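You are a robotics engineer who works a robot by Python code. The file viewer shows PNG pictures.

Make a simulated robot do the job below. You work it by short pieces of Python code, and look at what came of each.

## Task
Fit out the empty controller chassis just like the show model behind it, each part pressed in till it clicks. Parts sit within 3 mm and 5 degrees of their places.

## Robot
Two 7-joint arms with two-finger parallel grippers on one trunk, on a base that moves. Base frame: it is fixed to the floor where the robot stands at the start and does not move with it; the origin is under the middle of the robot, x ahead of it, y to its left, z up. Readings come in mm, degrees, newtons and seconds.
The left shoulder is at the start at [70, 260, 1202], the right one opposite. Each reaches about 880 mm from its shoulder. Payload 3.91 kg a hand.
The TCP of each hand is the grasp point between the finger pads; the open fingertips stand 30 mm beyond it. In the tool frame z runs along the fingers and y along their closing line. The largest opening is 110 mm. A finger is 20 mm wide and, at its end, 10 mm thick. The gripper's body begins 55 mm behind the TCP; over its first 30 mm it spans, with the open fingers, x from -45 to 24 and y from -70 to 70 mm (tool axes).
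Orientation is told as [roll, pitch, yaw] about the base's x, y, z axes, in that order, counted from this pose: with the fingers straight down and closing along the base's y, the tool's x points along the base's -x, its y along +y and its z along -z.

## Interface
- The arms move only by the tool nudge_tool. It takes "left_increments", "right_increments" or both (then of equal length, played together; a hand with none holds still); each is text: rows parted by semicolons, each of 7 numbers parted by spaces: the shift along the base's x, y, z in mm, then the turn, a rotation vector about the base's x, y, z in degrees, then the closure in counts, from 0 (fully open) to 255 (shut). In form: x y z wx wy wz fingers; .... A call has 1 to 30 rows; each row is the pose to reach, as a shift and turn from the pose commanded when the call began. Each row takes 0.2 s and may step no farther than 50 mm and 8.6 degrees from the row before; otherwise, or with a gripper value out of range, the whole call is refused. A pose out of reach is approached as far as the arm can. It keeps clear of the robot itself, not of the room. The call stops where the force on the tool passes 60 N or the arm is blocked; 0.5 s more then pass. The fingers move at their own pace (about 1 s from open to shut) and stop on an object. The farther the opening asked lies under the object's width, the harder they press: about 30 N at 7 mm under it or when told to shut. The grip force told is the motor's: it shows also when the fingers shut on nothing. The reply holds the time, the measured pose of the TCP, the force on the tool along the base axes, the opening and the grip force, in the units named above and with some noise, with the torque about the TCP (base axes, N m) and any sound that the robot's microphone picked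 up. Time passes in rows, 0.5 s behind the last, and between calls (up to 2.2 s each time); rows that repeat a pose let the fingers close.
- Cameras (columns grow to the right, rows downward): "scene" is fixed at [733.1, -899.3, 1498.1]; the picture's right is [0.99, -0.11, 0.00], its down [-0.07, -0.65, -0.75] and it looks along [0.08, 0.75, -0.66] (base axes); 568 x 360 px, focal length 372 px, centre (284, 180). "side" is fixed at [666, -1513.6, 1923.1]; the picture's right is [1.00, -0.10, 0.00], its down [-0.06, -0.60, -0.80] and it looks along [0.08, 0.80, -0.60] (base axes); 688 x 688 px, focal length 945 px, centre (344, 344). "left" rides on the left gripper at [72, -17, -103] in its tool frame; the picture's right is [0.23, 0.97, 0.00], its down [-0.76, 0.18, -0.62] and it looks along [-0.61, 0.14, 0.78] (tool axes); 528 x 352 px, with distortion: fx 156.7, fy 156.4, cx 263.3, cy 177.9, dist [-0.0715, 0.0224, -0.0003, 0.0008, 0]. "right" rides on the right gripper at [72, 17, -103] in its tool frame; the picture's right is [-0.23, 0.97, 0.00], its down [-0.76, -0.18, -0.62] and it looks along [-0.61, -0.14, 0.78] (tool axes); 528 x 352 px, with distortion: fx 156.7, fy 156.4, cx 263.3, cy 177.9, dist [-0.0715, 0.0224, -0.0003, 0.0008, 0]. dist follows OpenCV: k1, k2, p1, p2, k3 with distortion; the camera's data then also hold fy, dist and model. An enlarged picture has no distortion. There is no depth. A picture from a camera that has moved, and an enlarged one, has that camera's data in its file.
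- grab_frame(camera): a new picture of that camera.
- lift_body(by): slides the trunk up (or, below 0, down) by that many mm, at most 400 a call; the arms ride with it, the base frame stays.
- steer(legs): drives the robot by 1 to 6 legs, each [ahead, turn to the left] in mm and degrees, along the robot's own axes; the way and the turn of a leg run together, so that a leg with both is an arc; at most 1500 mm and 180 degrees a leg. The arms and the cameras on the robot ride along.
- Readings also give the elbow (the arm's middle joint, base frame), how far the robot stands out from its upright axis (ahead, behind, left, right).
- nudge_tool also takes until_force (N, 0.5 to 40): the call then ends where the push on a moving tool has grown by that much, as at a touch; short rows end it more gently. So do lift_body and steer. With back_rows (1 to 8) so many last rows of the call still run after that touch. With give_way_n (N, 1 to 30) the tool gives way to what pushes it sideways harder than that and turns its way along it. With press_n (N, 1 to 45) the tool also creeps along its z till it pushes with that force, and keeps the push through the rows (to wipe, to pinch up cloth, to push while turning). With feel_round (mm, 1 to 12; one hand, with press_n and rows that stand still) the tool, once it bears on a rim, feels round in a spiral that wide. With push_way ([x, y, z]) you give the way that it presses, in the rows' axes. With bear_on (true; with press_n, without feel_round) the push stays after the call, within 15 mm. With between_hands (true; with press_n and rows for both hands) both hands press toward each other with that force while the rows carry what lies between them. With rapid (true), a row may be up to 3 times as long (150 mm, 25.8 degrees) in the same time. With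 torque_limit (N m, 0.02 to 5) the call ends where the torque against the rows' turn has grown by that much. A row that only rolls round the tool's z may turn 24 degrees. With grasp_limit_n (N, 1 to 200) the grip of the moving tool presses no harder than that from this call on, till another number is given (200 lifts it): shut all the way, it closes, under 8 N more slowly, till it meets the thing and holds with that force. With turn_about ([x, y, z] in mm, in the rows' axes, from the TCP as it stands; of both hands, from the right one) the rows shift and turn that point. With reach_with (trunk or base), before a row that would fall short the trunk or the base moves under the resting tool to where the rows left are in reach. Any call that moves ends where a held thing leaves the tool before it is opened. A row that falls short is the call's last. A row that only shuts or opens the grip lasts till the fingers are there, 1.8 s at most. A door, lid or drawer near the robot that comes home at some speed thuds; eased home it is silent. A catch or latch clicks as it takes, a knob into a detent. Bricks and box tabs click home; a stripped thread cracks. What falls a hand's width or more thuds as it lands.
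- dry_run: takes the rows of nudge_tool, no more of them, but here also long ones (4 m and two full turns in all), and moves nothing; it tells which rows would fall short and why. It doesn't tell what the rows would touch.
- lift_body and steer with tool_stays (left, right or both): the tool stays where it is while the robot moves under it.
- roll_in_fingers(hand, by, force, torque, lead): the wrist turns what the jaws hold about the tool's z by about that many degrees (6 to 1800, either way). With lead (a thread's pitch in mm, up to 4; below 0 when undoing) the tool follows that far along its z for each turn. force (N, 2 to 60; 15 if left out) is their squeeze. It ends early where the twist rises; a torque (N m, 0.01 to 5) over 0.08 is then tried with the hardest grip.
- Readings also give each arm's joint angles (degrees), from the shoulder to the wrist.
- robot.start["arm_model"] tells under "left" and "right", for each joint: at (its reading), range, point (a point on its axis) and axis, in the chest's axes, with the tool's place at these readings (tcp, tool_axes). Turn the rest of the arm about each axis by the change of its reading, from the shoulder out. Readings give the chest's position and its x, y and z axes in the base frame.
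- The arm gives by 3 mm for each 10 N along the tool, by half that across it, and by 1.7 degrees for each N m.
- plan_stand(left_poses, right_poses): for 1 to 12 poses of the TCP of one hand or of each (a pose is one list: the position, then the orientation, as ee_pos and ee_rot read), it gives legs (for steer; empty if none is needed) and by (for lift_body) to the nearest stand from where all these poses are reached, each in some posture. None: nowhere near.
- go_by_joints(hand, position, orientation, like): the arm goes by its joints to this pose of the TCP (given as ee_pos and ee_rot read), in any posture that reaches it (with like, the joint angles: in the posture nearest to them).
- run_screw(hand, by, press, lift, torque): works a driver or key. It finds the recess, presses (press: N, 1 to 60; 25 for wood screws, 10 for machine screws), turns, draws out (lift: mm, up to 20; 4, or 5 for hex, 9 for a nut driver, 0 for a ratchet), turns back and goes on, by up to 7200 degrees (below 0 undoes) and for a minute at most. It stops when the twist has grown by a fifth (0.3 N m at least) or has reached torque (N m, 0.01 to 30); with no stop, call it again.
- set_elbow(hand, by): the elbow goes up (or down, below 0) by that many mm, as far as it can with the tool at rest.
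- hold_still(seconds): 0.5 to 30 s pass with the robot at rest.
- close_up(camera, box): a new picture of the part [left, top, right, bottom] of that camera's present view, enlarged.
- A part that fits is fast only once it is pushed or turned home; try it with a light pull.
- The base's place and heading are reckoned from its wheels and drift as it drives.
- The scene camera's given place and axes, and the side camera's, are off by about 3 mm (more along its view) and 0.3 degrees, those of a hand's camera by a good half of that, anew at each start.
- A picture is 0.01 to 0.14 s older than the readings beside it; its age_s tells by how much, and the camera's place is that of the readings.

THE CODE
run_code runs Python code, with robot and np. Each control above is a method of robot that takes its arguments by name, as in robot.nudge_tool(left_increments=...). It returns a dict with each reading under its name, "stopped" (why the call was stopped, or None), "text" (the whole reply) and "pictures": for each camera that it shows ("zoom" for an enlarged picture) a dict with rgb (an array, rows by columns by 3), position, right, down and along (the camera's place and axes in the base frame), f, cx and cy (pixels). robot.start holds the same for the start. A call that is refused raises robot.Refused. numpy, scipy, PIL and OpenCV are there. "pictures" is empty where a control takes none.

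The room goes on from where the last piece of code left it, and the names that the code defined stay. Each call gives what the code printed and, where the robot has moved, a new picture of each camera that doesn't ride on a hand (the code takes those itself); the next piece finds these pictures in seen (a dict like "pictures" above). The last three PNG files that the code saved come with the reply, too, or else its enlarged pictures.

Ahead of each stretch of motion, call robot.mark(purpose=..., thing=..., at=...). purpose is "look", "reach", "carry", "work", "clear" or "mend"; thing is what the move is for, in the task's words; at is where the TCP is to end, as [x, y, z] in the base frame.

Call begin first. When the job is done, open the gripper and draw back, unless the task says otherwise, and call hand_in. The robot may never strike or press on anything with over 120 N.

Request:
begin()

```text
The code runs in /workdir/runs/start0.
time_s: 0.0
left_ee_pos: [560.1, 194.6, 1064.2]
left_ee_rot: [0.0, 0.0, 0.0]
left_ft_force: [-0.4, -0.2, 0.2]
left_moment: [-0.01, -0.06, 0.0]
left_width: 109.7
left_finger_force: 0.1
left_joint angles: [113.6, 22.4, -105.9, 89.8, -83.6, 21.8, 155.6]
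left_elbow: [404.3, 375.2, 1338.2]
right_ee_pos: [567.9, -239.6, 1082.3]
right_ee_rot: [0.0, 0.1, -0.1]
right_ft_force: [0.0, -0.3, 0.0]
right_moment: [-0.01, -0.01, 0.01]
right_width: 110.0
right_finger_force: 0.1
right_joint angles: [117.3, 26.2, -109.9, 88.2, -83.6, 24.5, 149.2]
right_elbow: [386.1, -398.0, 1353.5]
trunk travel left (down, up): [-712.0, 228.0]
robot x, y, heading: [-3.3, 0.4, -0.3]
stands out: [620.0, 284.0, 452.0, 479.0]
chest position: [1.2, 0.4, 1201.2]
chest axes: [[1.0, 0.0, -0.0002], [0.0, 1.0, 0.0], [0.0002, 0.0, 1.0]]
at 0 s; pictures: scene, side
```

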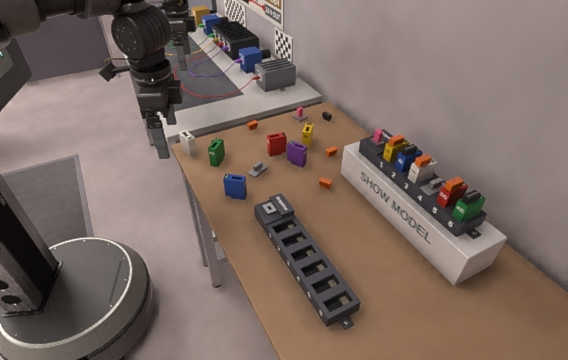

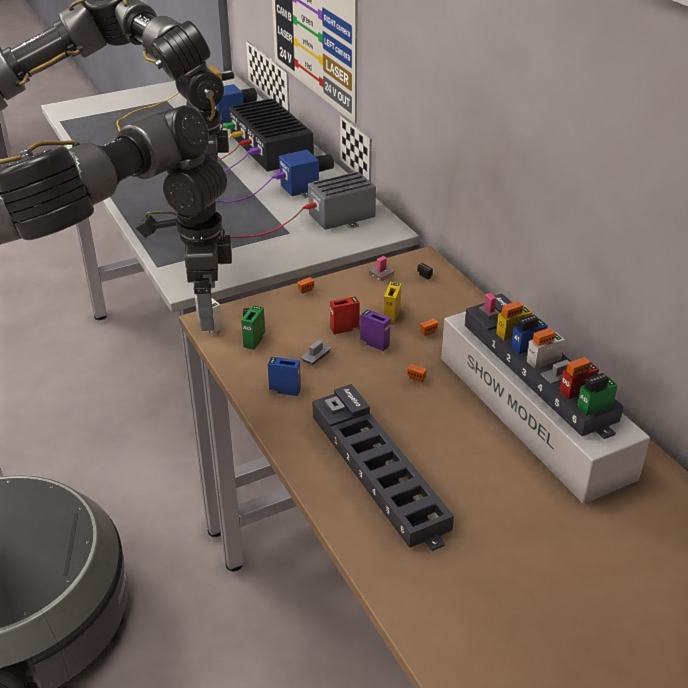

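```python
from PIL import Image
import json
print(robot.start.keys())
print(robot.start['text'])
def save(p,name,scale=1):
    im=Image.fromarray(np.asarray(p['rgb']).astype(np.uint8))
    if scale!=1: im=im.resize((int(im.width*scale),int(im.height*scale)),Image.LANCZOS)
    im.save(name)
def zoom(cam,box,name=None):
    r=robot.close_up(camera=cam,box=box)
    p=r['pictures']['zoom']
    if name: save(p,name)
    return p
z1=zoom('side',[450,270,650,470],'z1.png')
print({k:(v if k!='rgb' else v.shape) for k,v in z1.items()})
z2=zoom('side',[190,230,450,410],'z2.png')
z3=zoom('side',[295,370,475,560],'z3.png')
```

```text
dict_keys(['stopped', 'text', 'time_s', 'left_ee_pos', 'left_ee_rot', 'left_ft_force', 'left_moment', 'left_width', 'left_finger_force', 'left_joint angles', 'left_elbow', 'right_ee_pos', 'right_ee_rot', 'right_ft_force', 'right_moment', 'right_width', 'right_finger_force', 'right_joint angles', 'right_elbow', 'trunk travel left (down, up)', 'robot x, y, heading', 'stands out', 'chest position', 'chest axes', 'pictures', 'arm_model'])
time_s: 0.0
left_ee_pos: [560.1, 194.6, 1064.2]
left_ee_rot: [0.0, 0.0, 0.0]
left_ft_force: [-0.4, -0.2, 0.2]
left_moment: [-0.01, -0.06, 0.0]
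left_width: 109.7
left_finger_force: 0.1
left_joint angles: [113.6, 22.4, -105.9, 89.8, -83.6, 21.8, 155.6]
left_elbow: [404.3, 375.2, 1338.2]
right_ee_pos: [567.9, -239.6, 1082.3]
right_ee_rot: [0.0, 0.1, -0.1]
right_ft_force: [0.0, -0.3, 0.0]
right_moment: [-0.01, -0.01, 0.01]
right_width: 110.0
right_finger_force: 0.1
right_joint angles: [117.3, 26.2, -109.9, 88.2, -83.6, 24.5, 149.2]
right_elbow: [386.1, -398.0, 1353.5]
trunk travel left (down, up): [-712.0, 228.0]
robot x, y, heading: [-3.3, 0.4, -0.3]
stands out: [620.0, 284.0, 452.0, 479.0]
chest position: [1.2, 0.4, 1201.2]
chest axes: [[1.0, 0.0, -0.0002], [0.0, 1.0, 0.0], [0.0002, 0.0, 1.0]]
{'position': array([  666. , -1513.6,  1923.1]), 'right': array([ 0.9955, -0.095 ,  0.    ]), 'down': array([-0.0571, -0.5981, -0.7994]), 'along': array([ 0.0759,  0.7958, -0.6008]), 'f': 3251.3, 'cx': -364.6, 'cy': 254.6, 'age_s': 0.108, 'rgb': (688, 688, 3)}
at 0 s; pictures: z1.png, z2.png, z3.png
```

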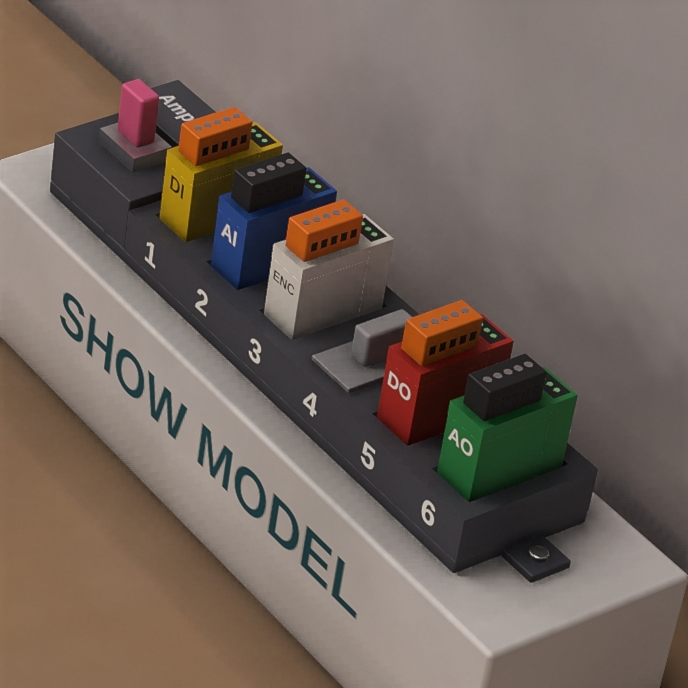

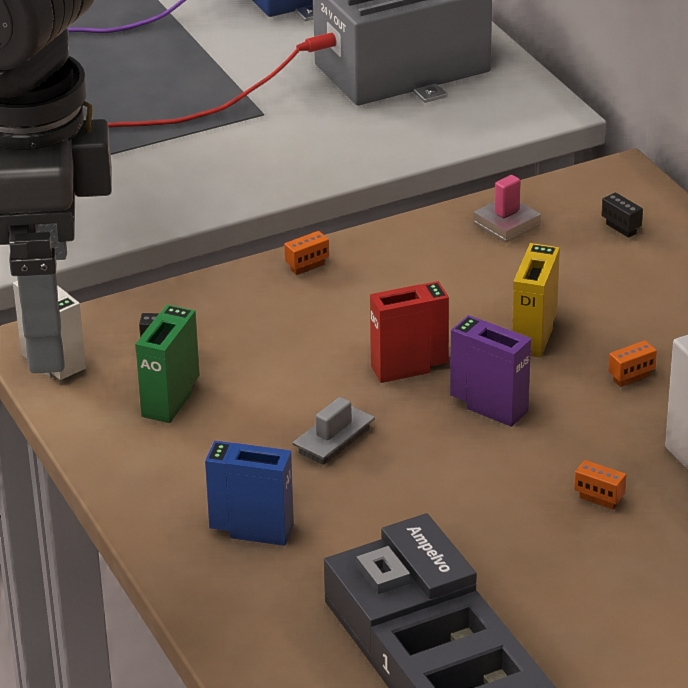

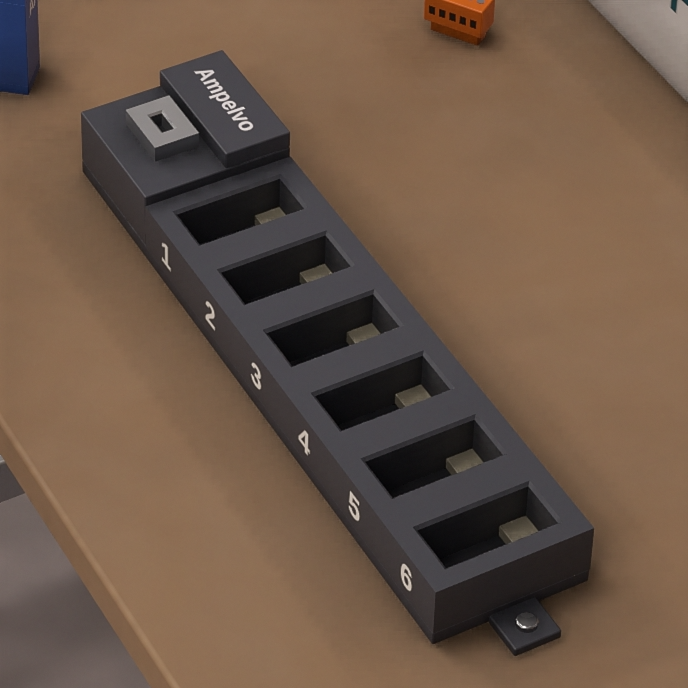

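```python
m1=zoom('side',[455,280,555,380],'z1.png')
m2=zoom('side',[535,345,635,445],'z2.png')
m3=zoom('scene',[350,115,500,245],'z3.png')
print(m3['rgb'].shape)
print(robot.start['arm_model'])
```

```text
(360, 568, 3)
{'left': {'at': [113.64, 22.38, -105.9, 89.79, -83.65, 21.79, 155.57], 'range': [[-66.0, 170.0], [-23.0, 147.0], [-147.0, 147.0], [2.0, 144.0], [-84.0, 84.0], [-115.0, 115.0], [-172.0, 172.0]], 'point': [[69.7, 187.8, 0.1], [69.7, 260.2, 0.1], [165.9, 303.4, 42.2], [404.1, 376.7, 137.2], [534.4, 182.6, 124.9], [560.6, 194.5, 52.9], [560.6, 194.5, -2.1]], 'axis': [[0.0, -1.0, 0.0], [-0.4011, 0.0, 0.916], [-0.847, -0.3808, -0.3709], [0.2903, 0.2532, -0.9228], [-0.8453, -0.3841, -0.3713], [-0.4136, 0.9104, -0.0002], [-0.0002, 0.0001, 1.0]], 'slides': [False, False, False, False, False, False, False], 'tcp': [560.6, 194.4, -137.1], 'tool_axes': [[-1.0, 0.0, -0.0002], [0.0, 1.0, -0.0001], [0.0002, -0.0001, -1.0]]}, 'right': {'at': [117.27, 26.16, -109.95, 88.25, -83.65, 24.49, 149.16], 'range': [[-66.0, 170.0], [-23.0, 147.0], [-147.0, 147.0], [2.0, 144.0], [-84.0, 84.0], [-115.0, 115.0], [-172.0, 172.0]], 'point': [[69.7, -187.8, 0.1], [69.7, -260.1, 0.1], [160.3, -310.2, 46.8], [387.9, -400.8, 152.3], [539.5, -222.7, 141.8], [567.1, -239.2, 71.2], [567.1, -239.2, 16.2]], 'axis': [[0.0, -1.0, 0.0], [0.4584, 0.0, -0.8887], [0.7977, -0.4409, 0.4115], [-0.2972, 0.3062, 0.9044], [0.7813, -0.4665, 0.4147], [0.5126, 0.8586, 0.0001], [0.0001, 0.0, -1.0]], 'slides': [False, False, False, False, False, False, False], 'tcp': [567.1, -239.2, -118.8], 'tool_axes': [[-1.0, 0.0001, -0.0001], [0.0001, 1.0, 0.0], [0.0001, 0.0, -1.0]]}}
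at 0 s; pictures: z1.png, z2.png, z3.png
```

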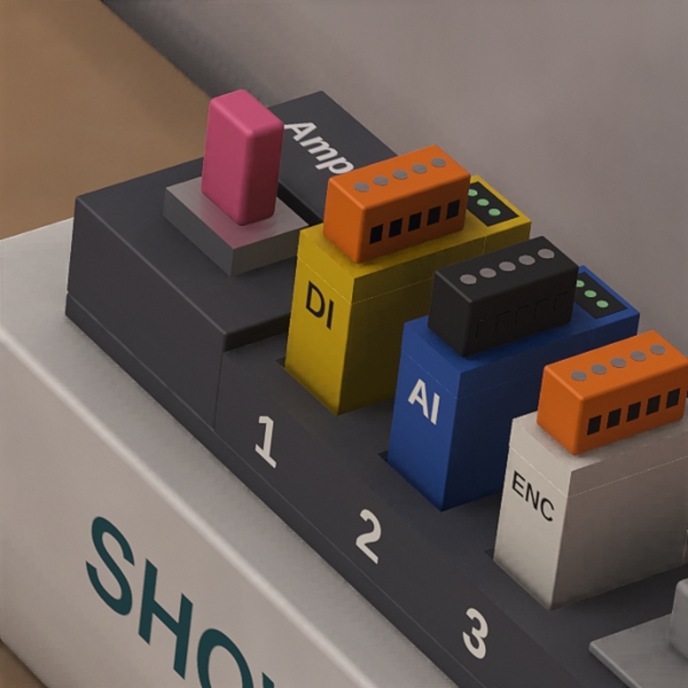

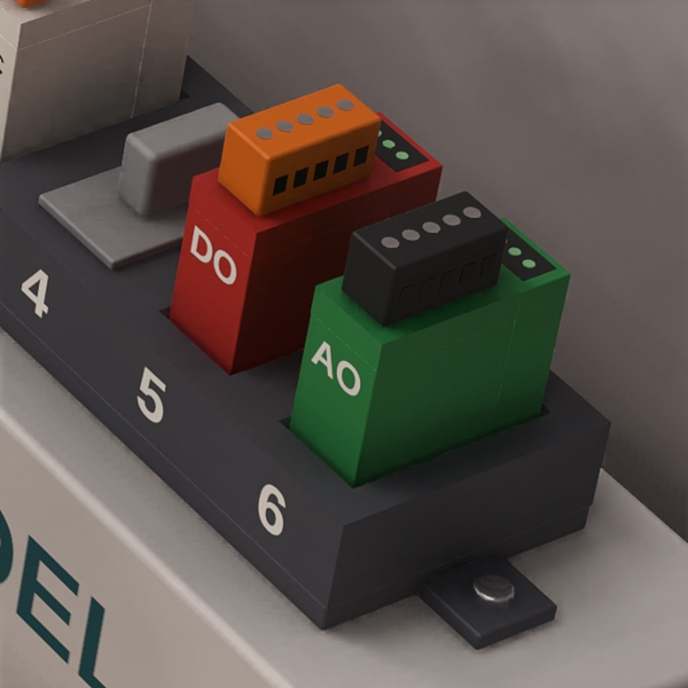

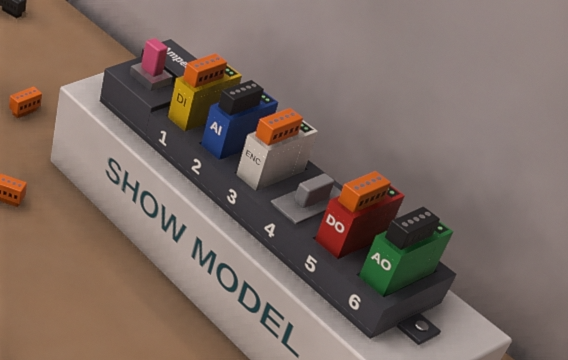

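```python
def grab(cam,name=None,scale=2):
    r=robot.grab_frame(camera=cam)
    p=r['pictures'][cam]
    if name: save(p,name,scale)
    return p
L0=grab('left','l0.png'); R0=grab('right','r0.png')
print({k:(v if k!='rgb' else v.shape) for k,v in L0.items()})
s0=zoom('scene',[170,90,350,210],'z3.png')
```

```text
{'position': array([ 488.7,  178.1, 1165.1]), 'right': array([-2.270e-01,  9.738e-01,  2.000e-04]), 'down': array([0.7616, 0.1774, 0.6232]), 'along': array([ 0.607 ,  0.1416, -0.782 ]), 'f': 156.7, 'cx': 263.3, 'cy': 177.9, 'fy': 156.4, 'dist': array([-0.0715,  0.0224, -0.0003,  0.0008,  0.    ]), 'model': 'radial', 'age_s': 0.025, 'rgb': (352, 528, 3)}
at 0 s; pictures: l0.png, r0.png, z3.png
```

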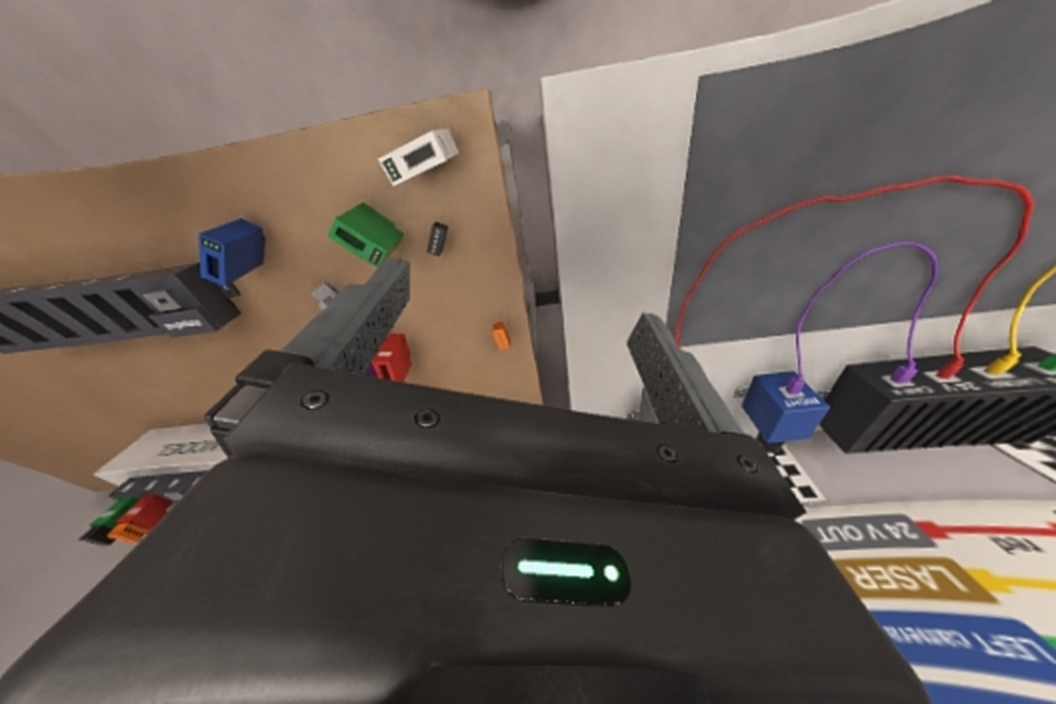

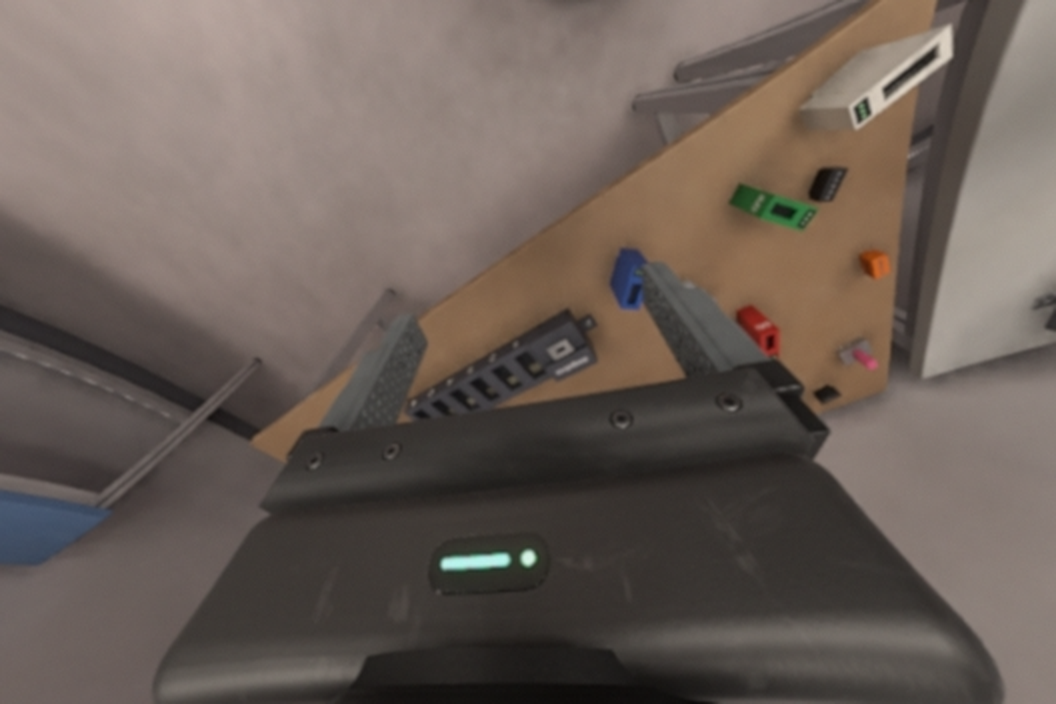

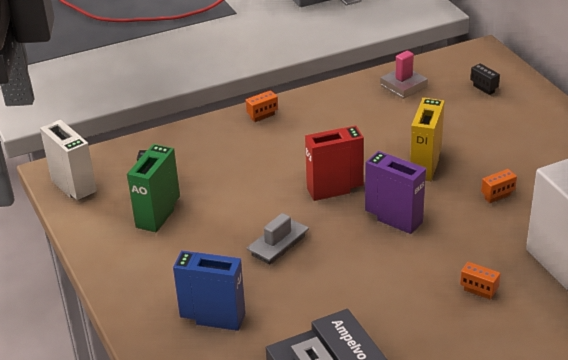

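```python
import cv2, pickle
from scipy.spatial.transform import Rotation as Rot
from scipy.optimize import least_squares
PIC={}
def Z(key,cam,box,name=None,scale=1):
    p=zoom(cam,box); p['cam']=cam; PIC[key]=p
    if name: save(p,name,scale)
    return p
def ray(p,u,v):
    x=(u-p['cx'])/p['f']; y=(v-p['cy'])/p.get('fy',p['f'])
    if 'dist' in p and p['dist'] is not None:
        K=np.array([[p['f'],0,p['cx']],[0,p['fy'],p['cy']],[0,0,1]])
        x,y=cv2.undistortPointsIter(np.array([[[u,v]]],float),K,np.array(p['dist']),None,None,(3,100,1e-9))[0,0]
    d=p['right']*x+p['down']*y+p['along']
    return np.array(p['position'],float),d/np.linalg.norm(d)
def proj(p,X):
    X=np.atleast_2d(X)-p['position']
    z=X@p['along']; x=X@p['right']/z; y=X@p['down']/z
    if 'dist' in p and p['dist'] is not None:
        k1,k2,p1,p2,k3=p['dist']; r2=x*x+y*y; c=1+k1*r2+k2*r2*r2
        x,y=x*c+2*p1*x*y+p2*(r2+2*x*x), y*c+p1*(r2+2*y*y)+2*p2*x*y
    return np.stack([x*p['f']+p['cx'],y*p.get('fy',p['f'])+p['cy']],-1)
def onz(p,u,v,z):
    o,d=ray(p,u,v); return o+d*(z-o[2])/d[2]
def tri(*obs):
    A=np.zeros((3,3));b=np.zeros(3);rs=[]
    for p,u,v in obs:
        o,d=ray(p,u,v); M=np.eye(3)-np.outer(d,d); A+=M;b+=M@o; rs.append((o,M))
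    X=np.linalg.solve(A,b)
    return X,[round(float(np.linalg.norm(M@(X-o))),2) for o,M in rs]
np.set_printoptions(precision=2,suppress=True,linewidth=150)
Z('sA','side',[320,250,435,365],'z1.png',1.5)
Z('sB','side',[225,285,340,400],'z2.png',1.5)
Z('sC','side',[360,285,475,400],'z3.png',1.5)
```

```text
at 0 s; pictures: z1.png, z2.png, z3.png
```

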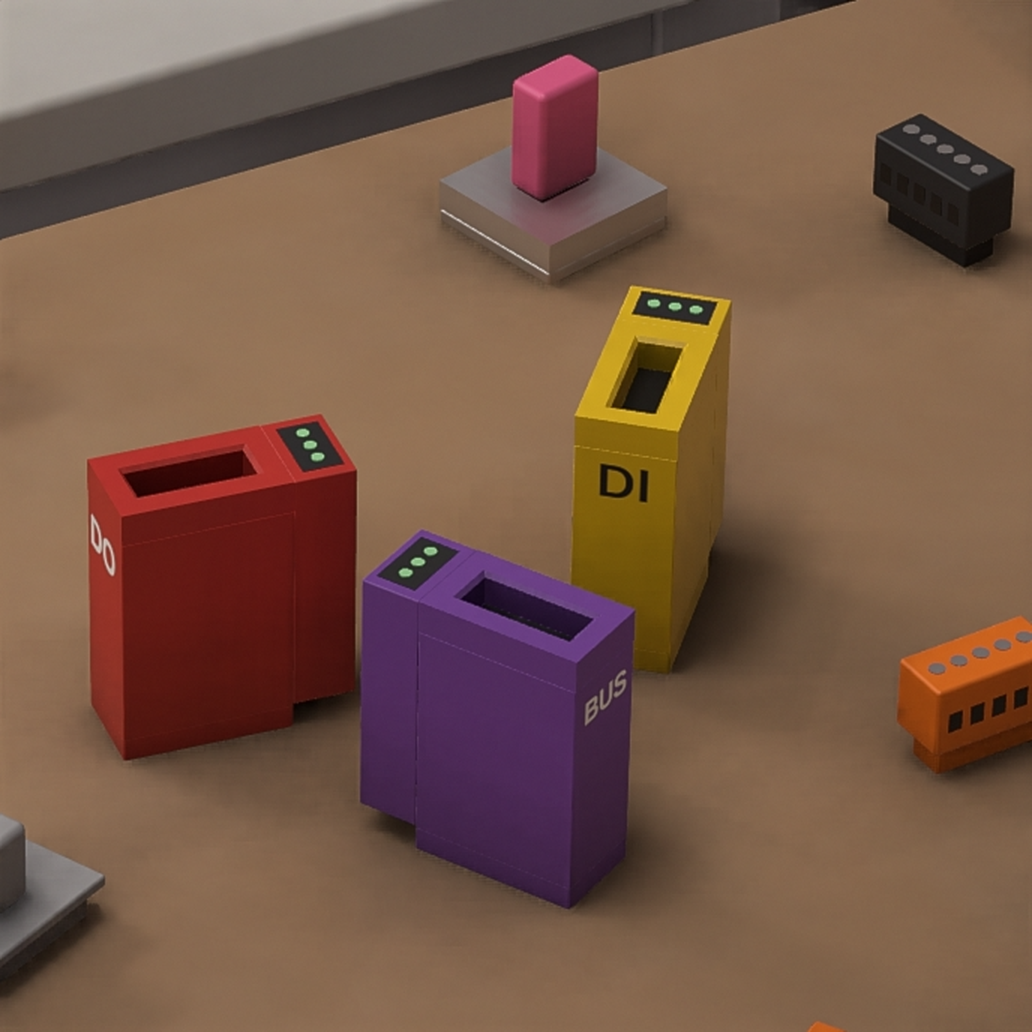

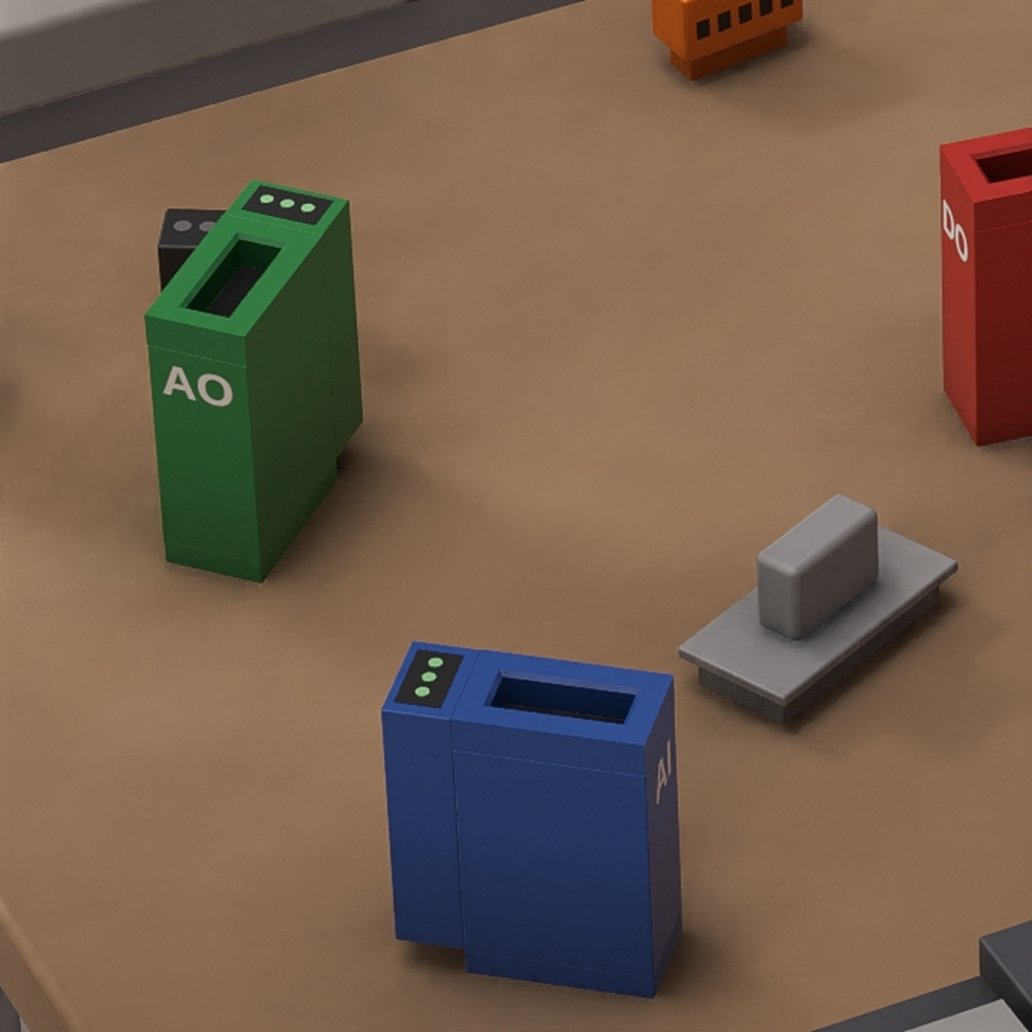

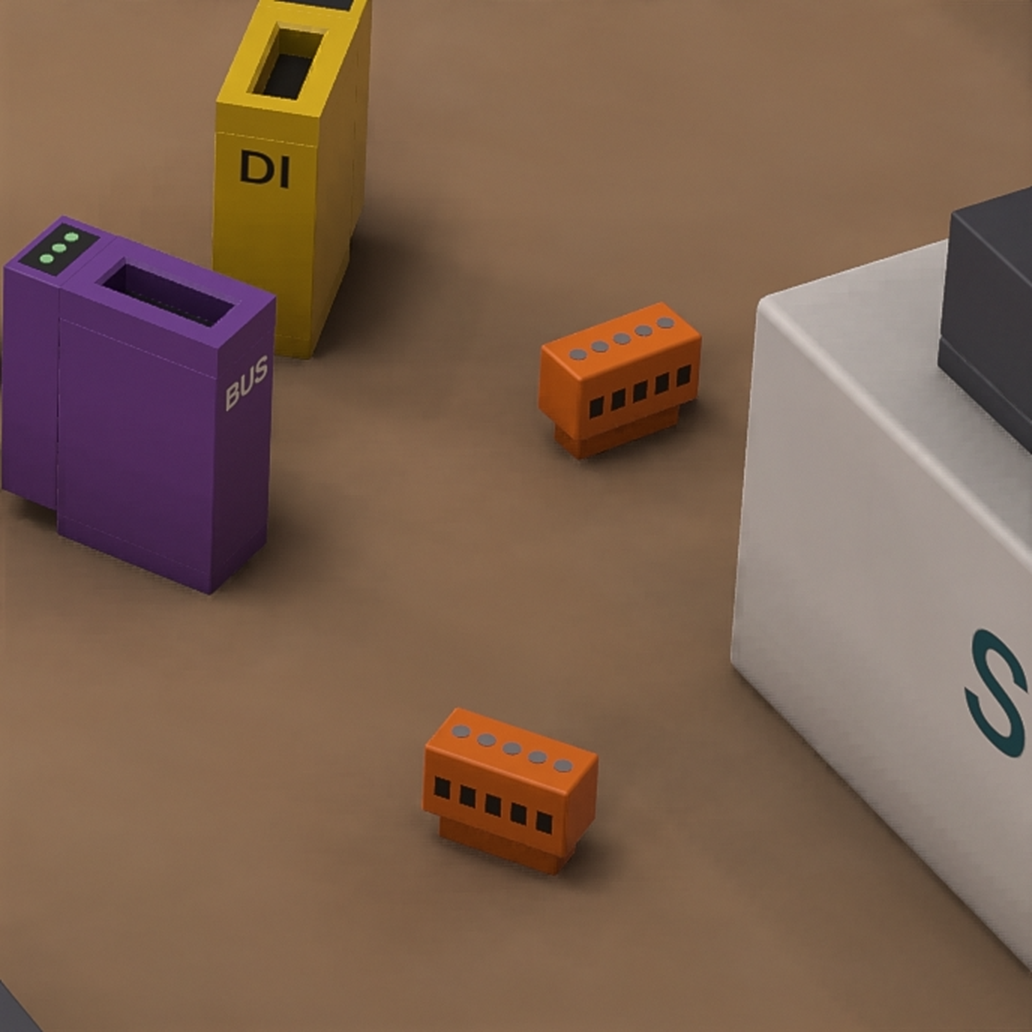

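```python
Z('lA','left',[155,55,275,135],'z1.png',2)
Z('lB','left',[180,135,270,195],'z2.png',2)
Z('lC','left',[55,105,175,185],'z3.png',2)
```

```text
at 0 s; pictures: z1.png, z2.png, z3.png
```

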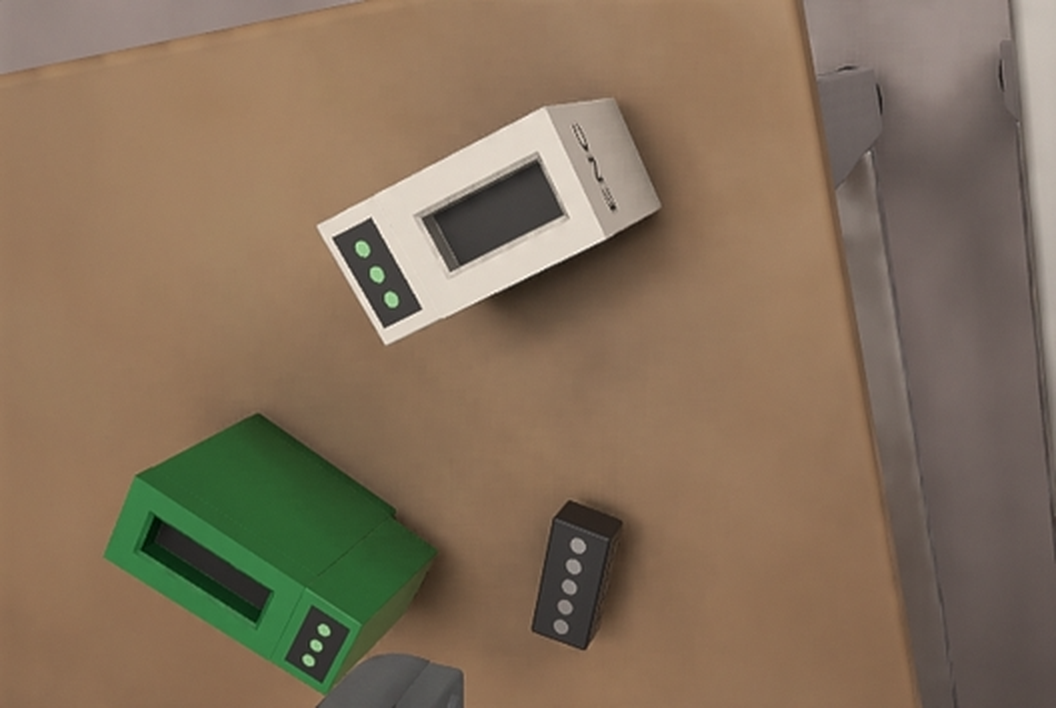

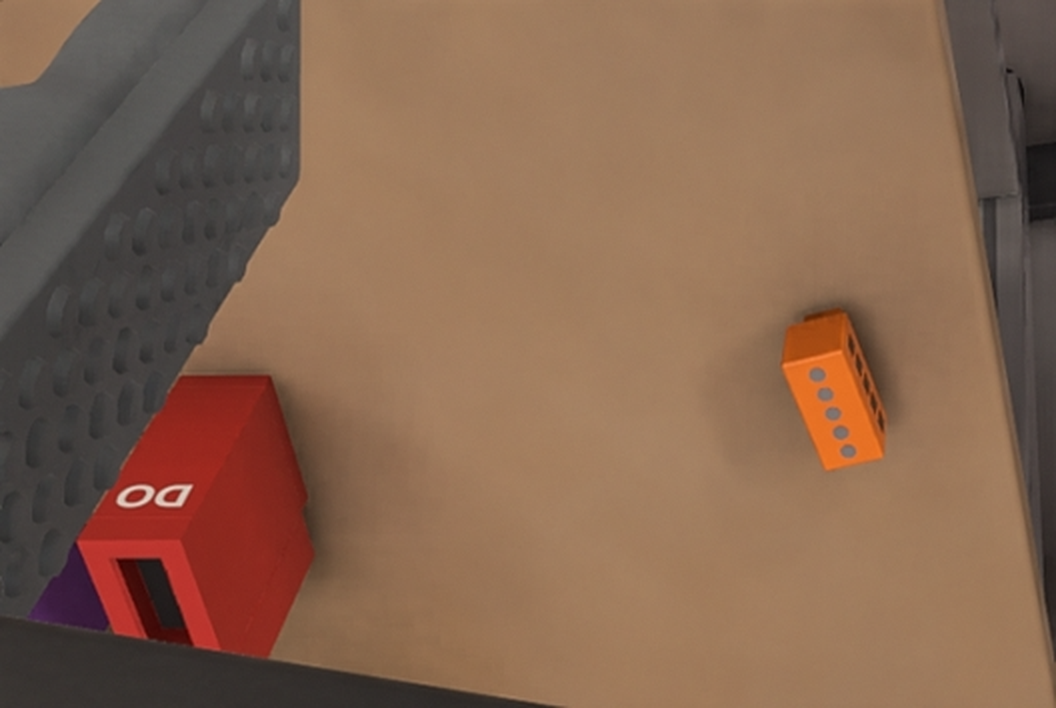

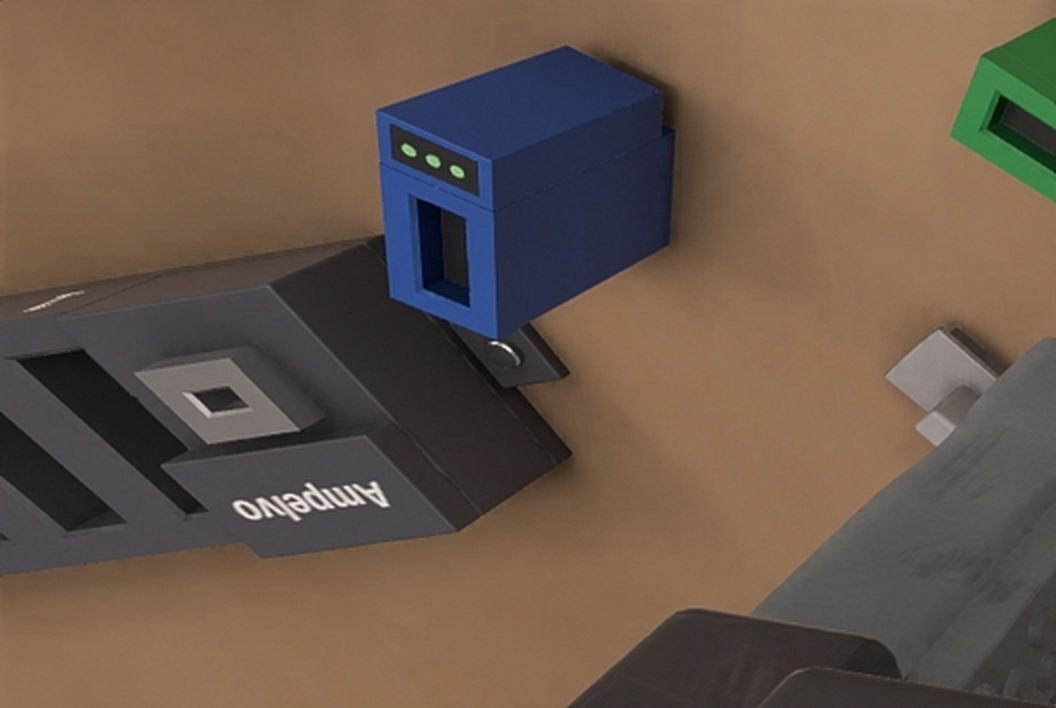

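```python
Z('rA','right',[350,65,470,145],'z1.png',2)
Z('rB','right',[355,140,455,207],'z2.png',2)
Z('rC','right',[200,135,320,215],'z3.png',2)
```

```text
at 0 s; pictures: z1.png, z2.png, z3.png
```

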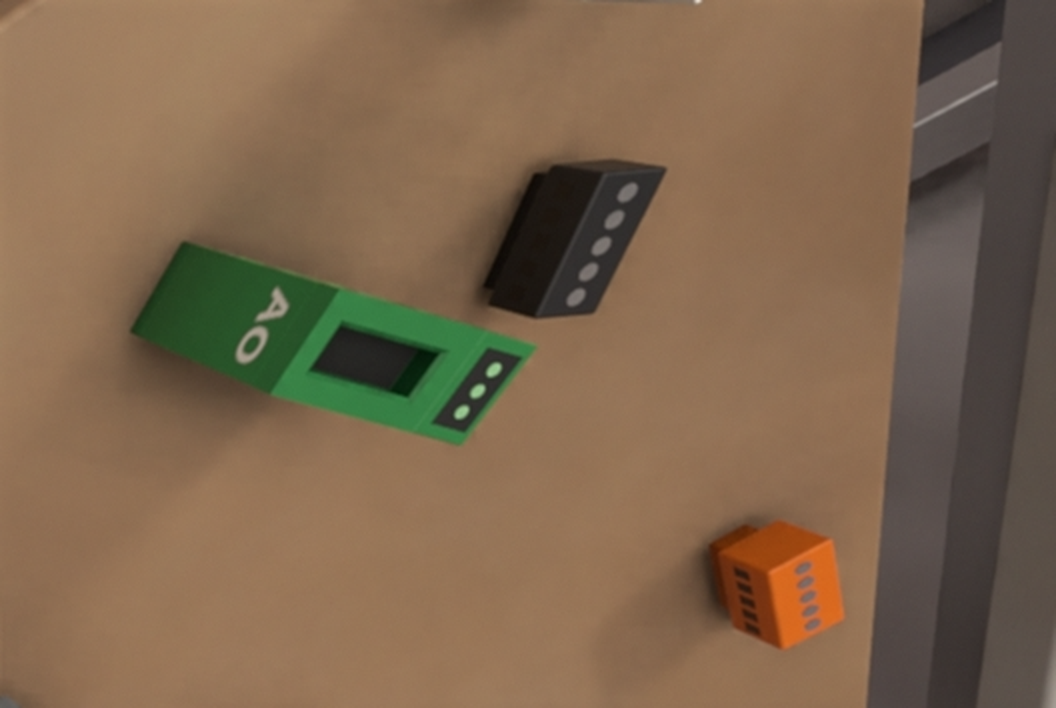

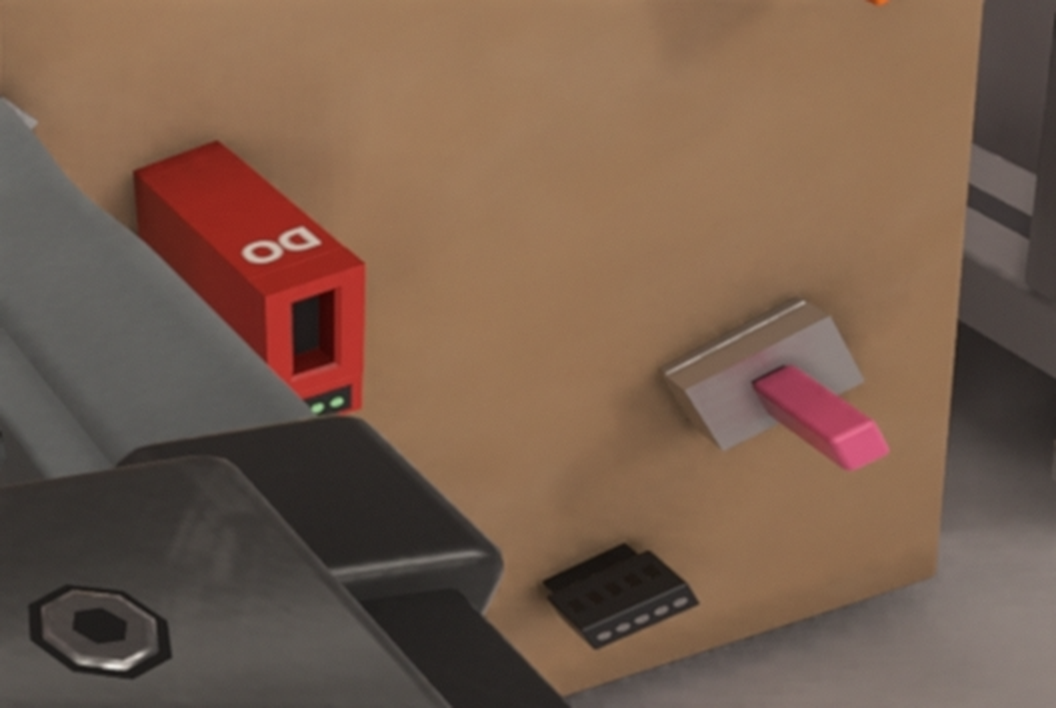

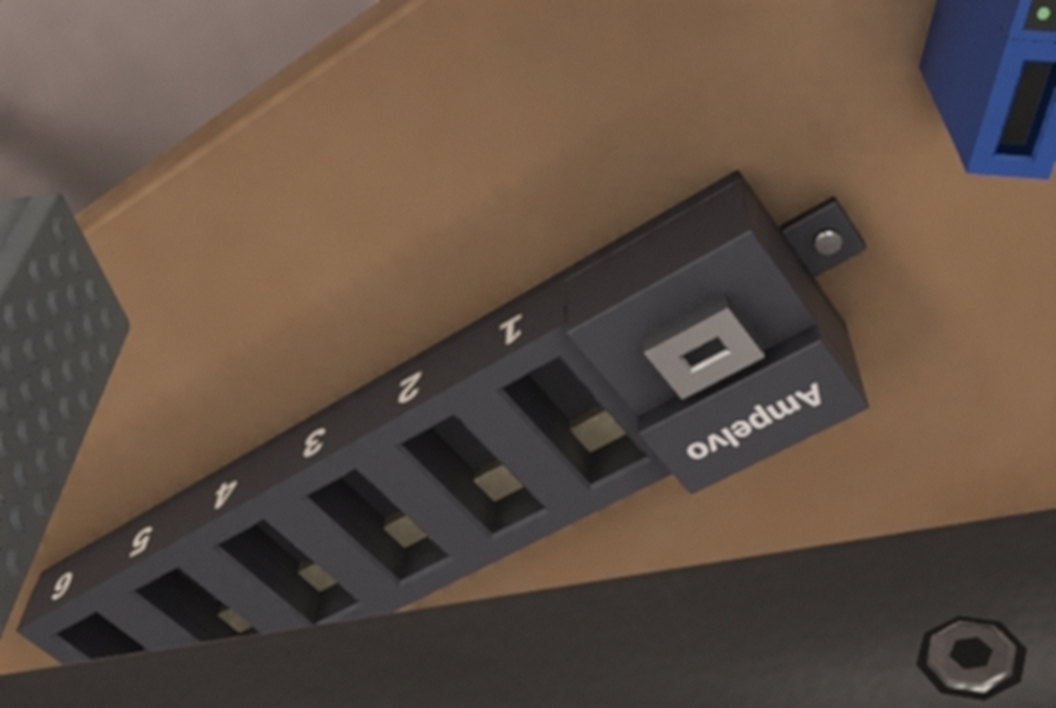

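```python
Z('cA','scene',[170,112,270,175],'z1.png',2)
Z('cB','scene',[250,103,350,167],'z2.png',2)
Z('cC','scene',[215,158,325,228],'z3.png',2)
```

```text
at 0 s; pictures: z1.png, z2.png, z3.png
```

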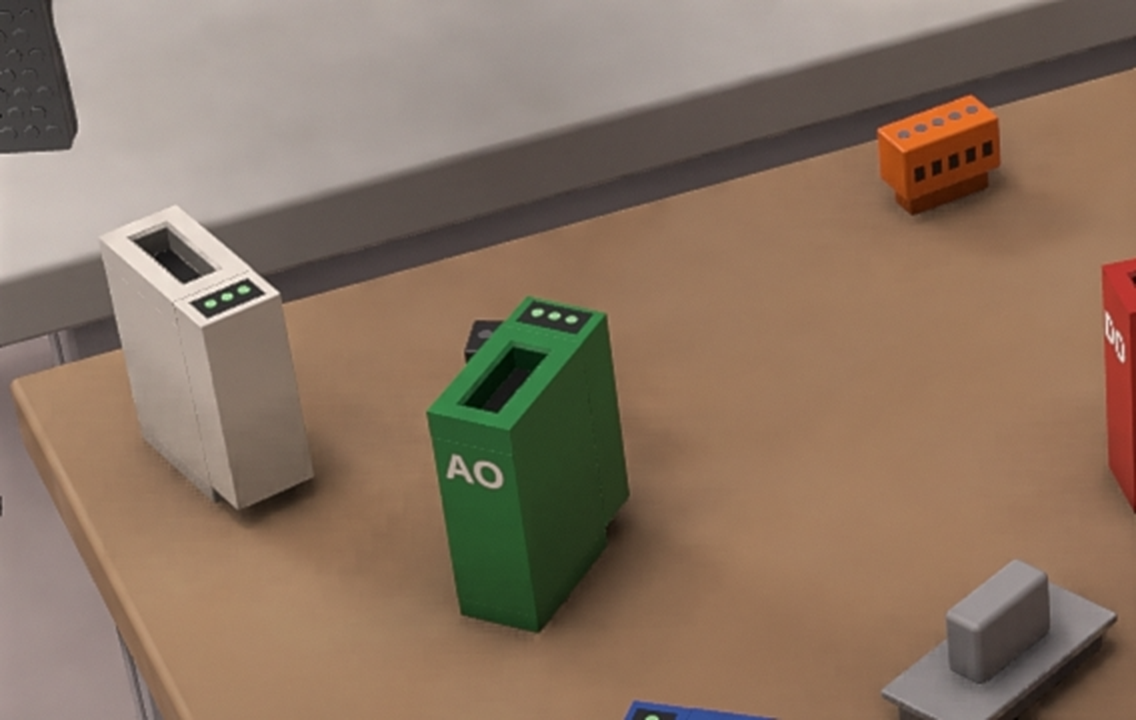

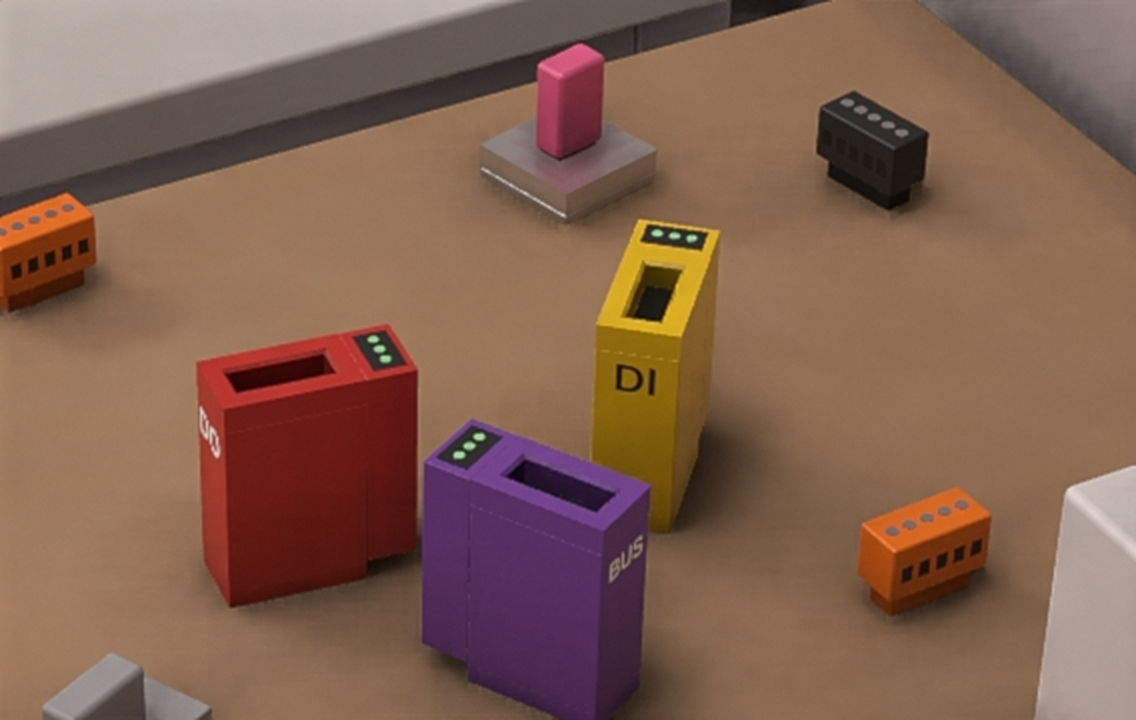

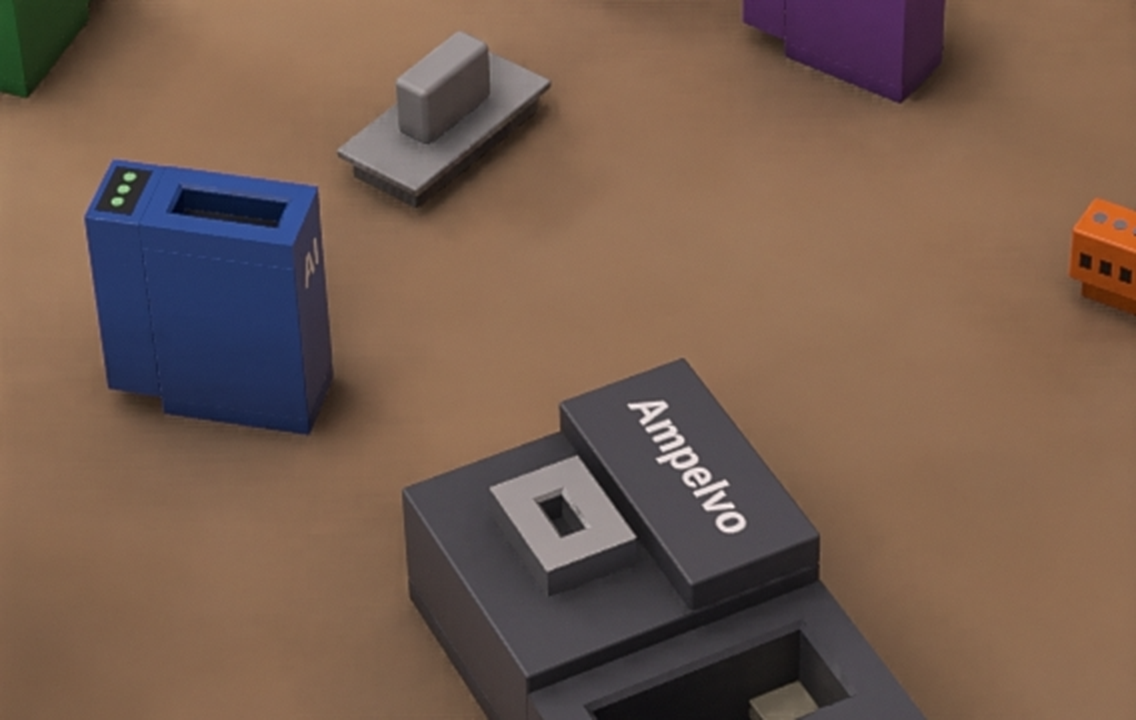

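```python
Z('sD','side',[302,378,417,493],'z1.png',1.5)
Z('sE','side',[350,440,465,555],'z2.png',1.5)
Z('cD','scene',[265,255,385,332],'z3.png',2)
```

```text
at 0 s; pictures: z1.png, z2.png, z3.png
```

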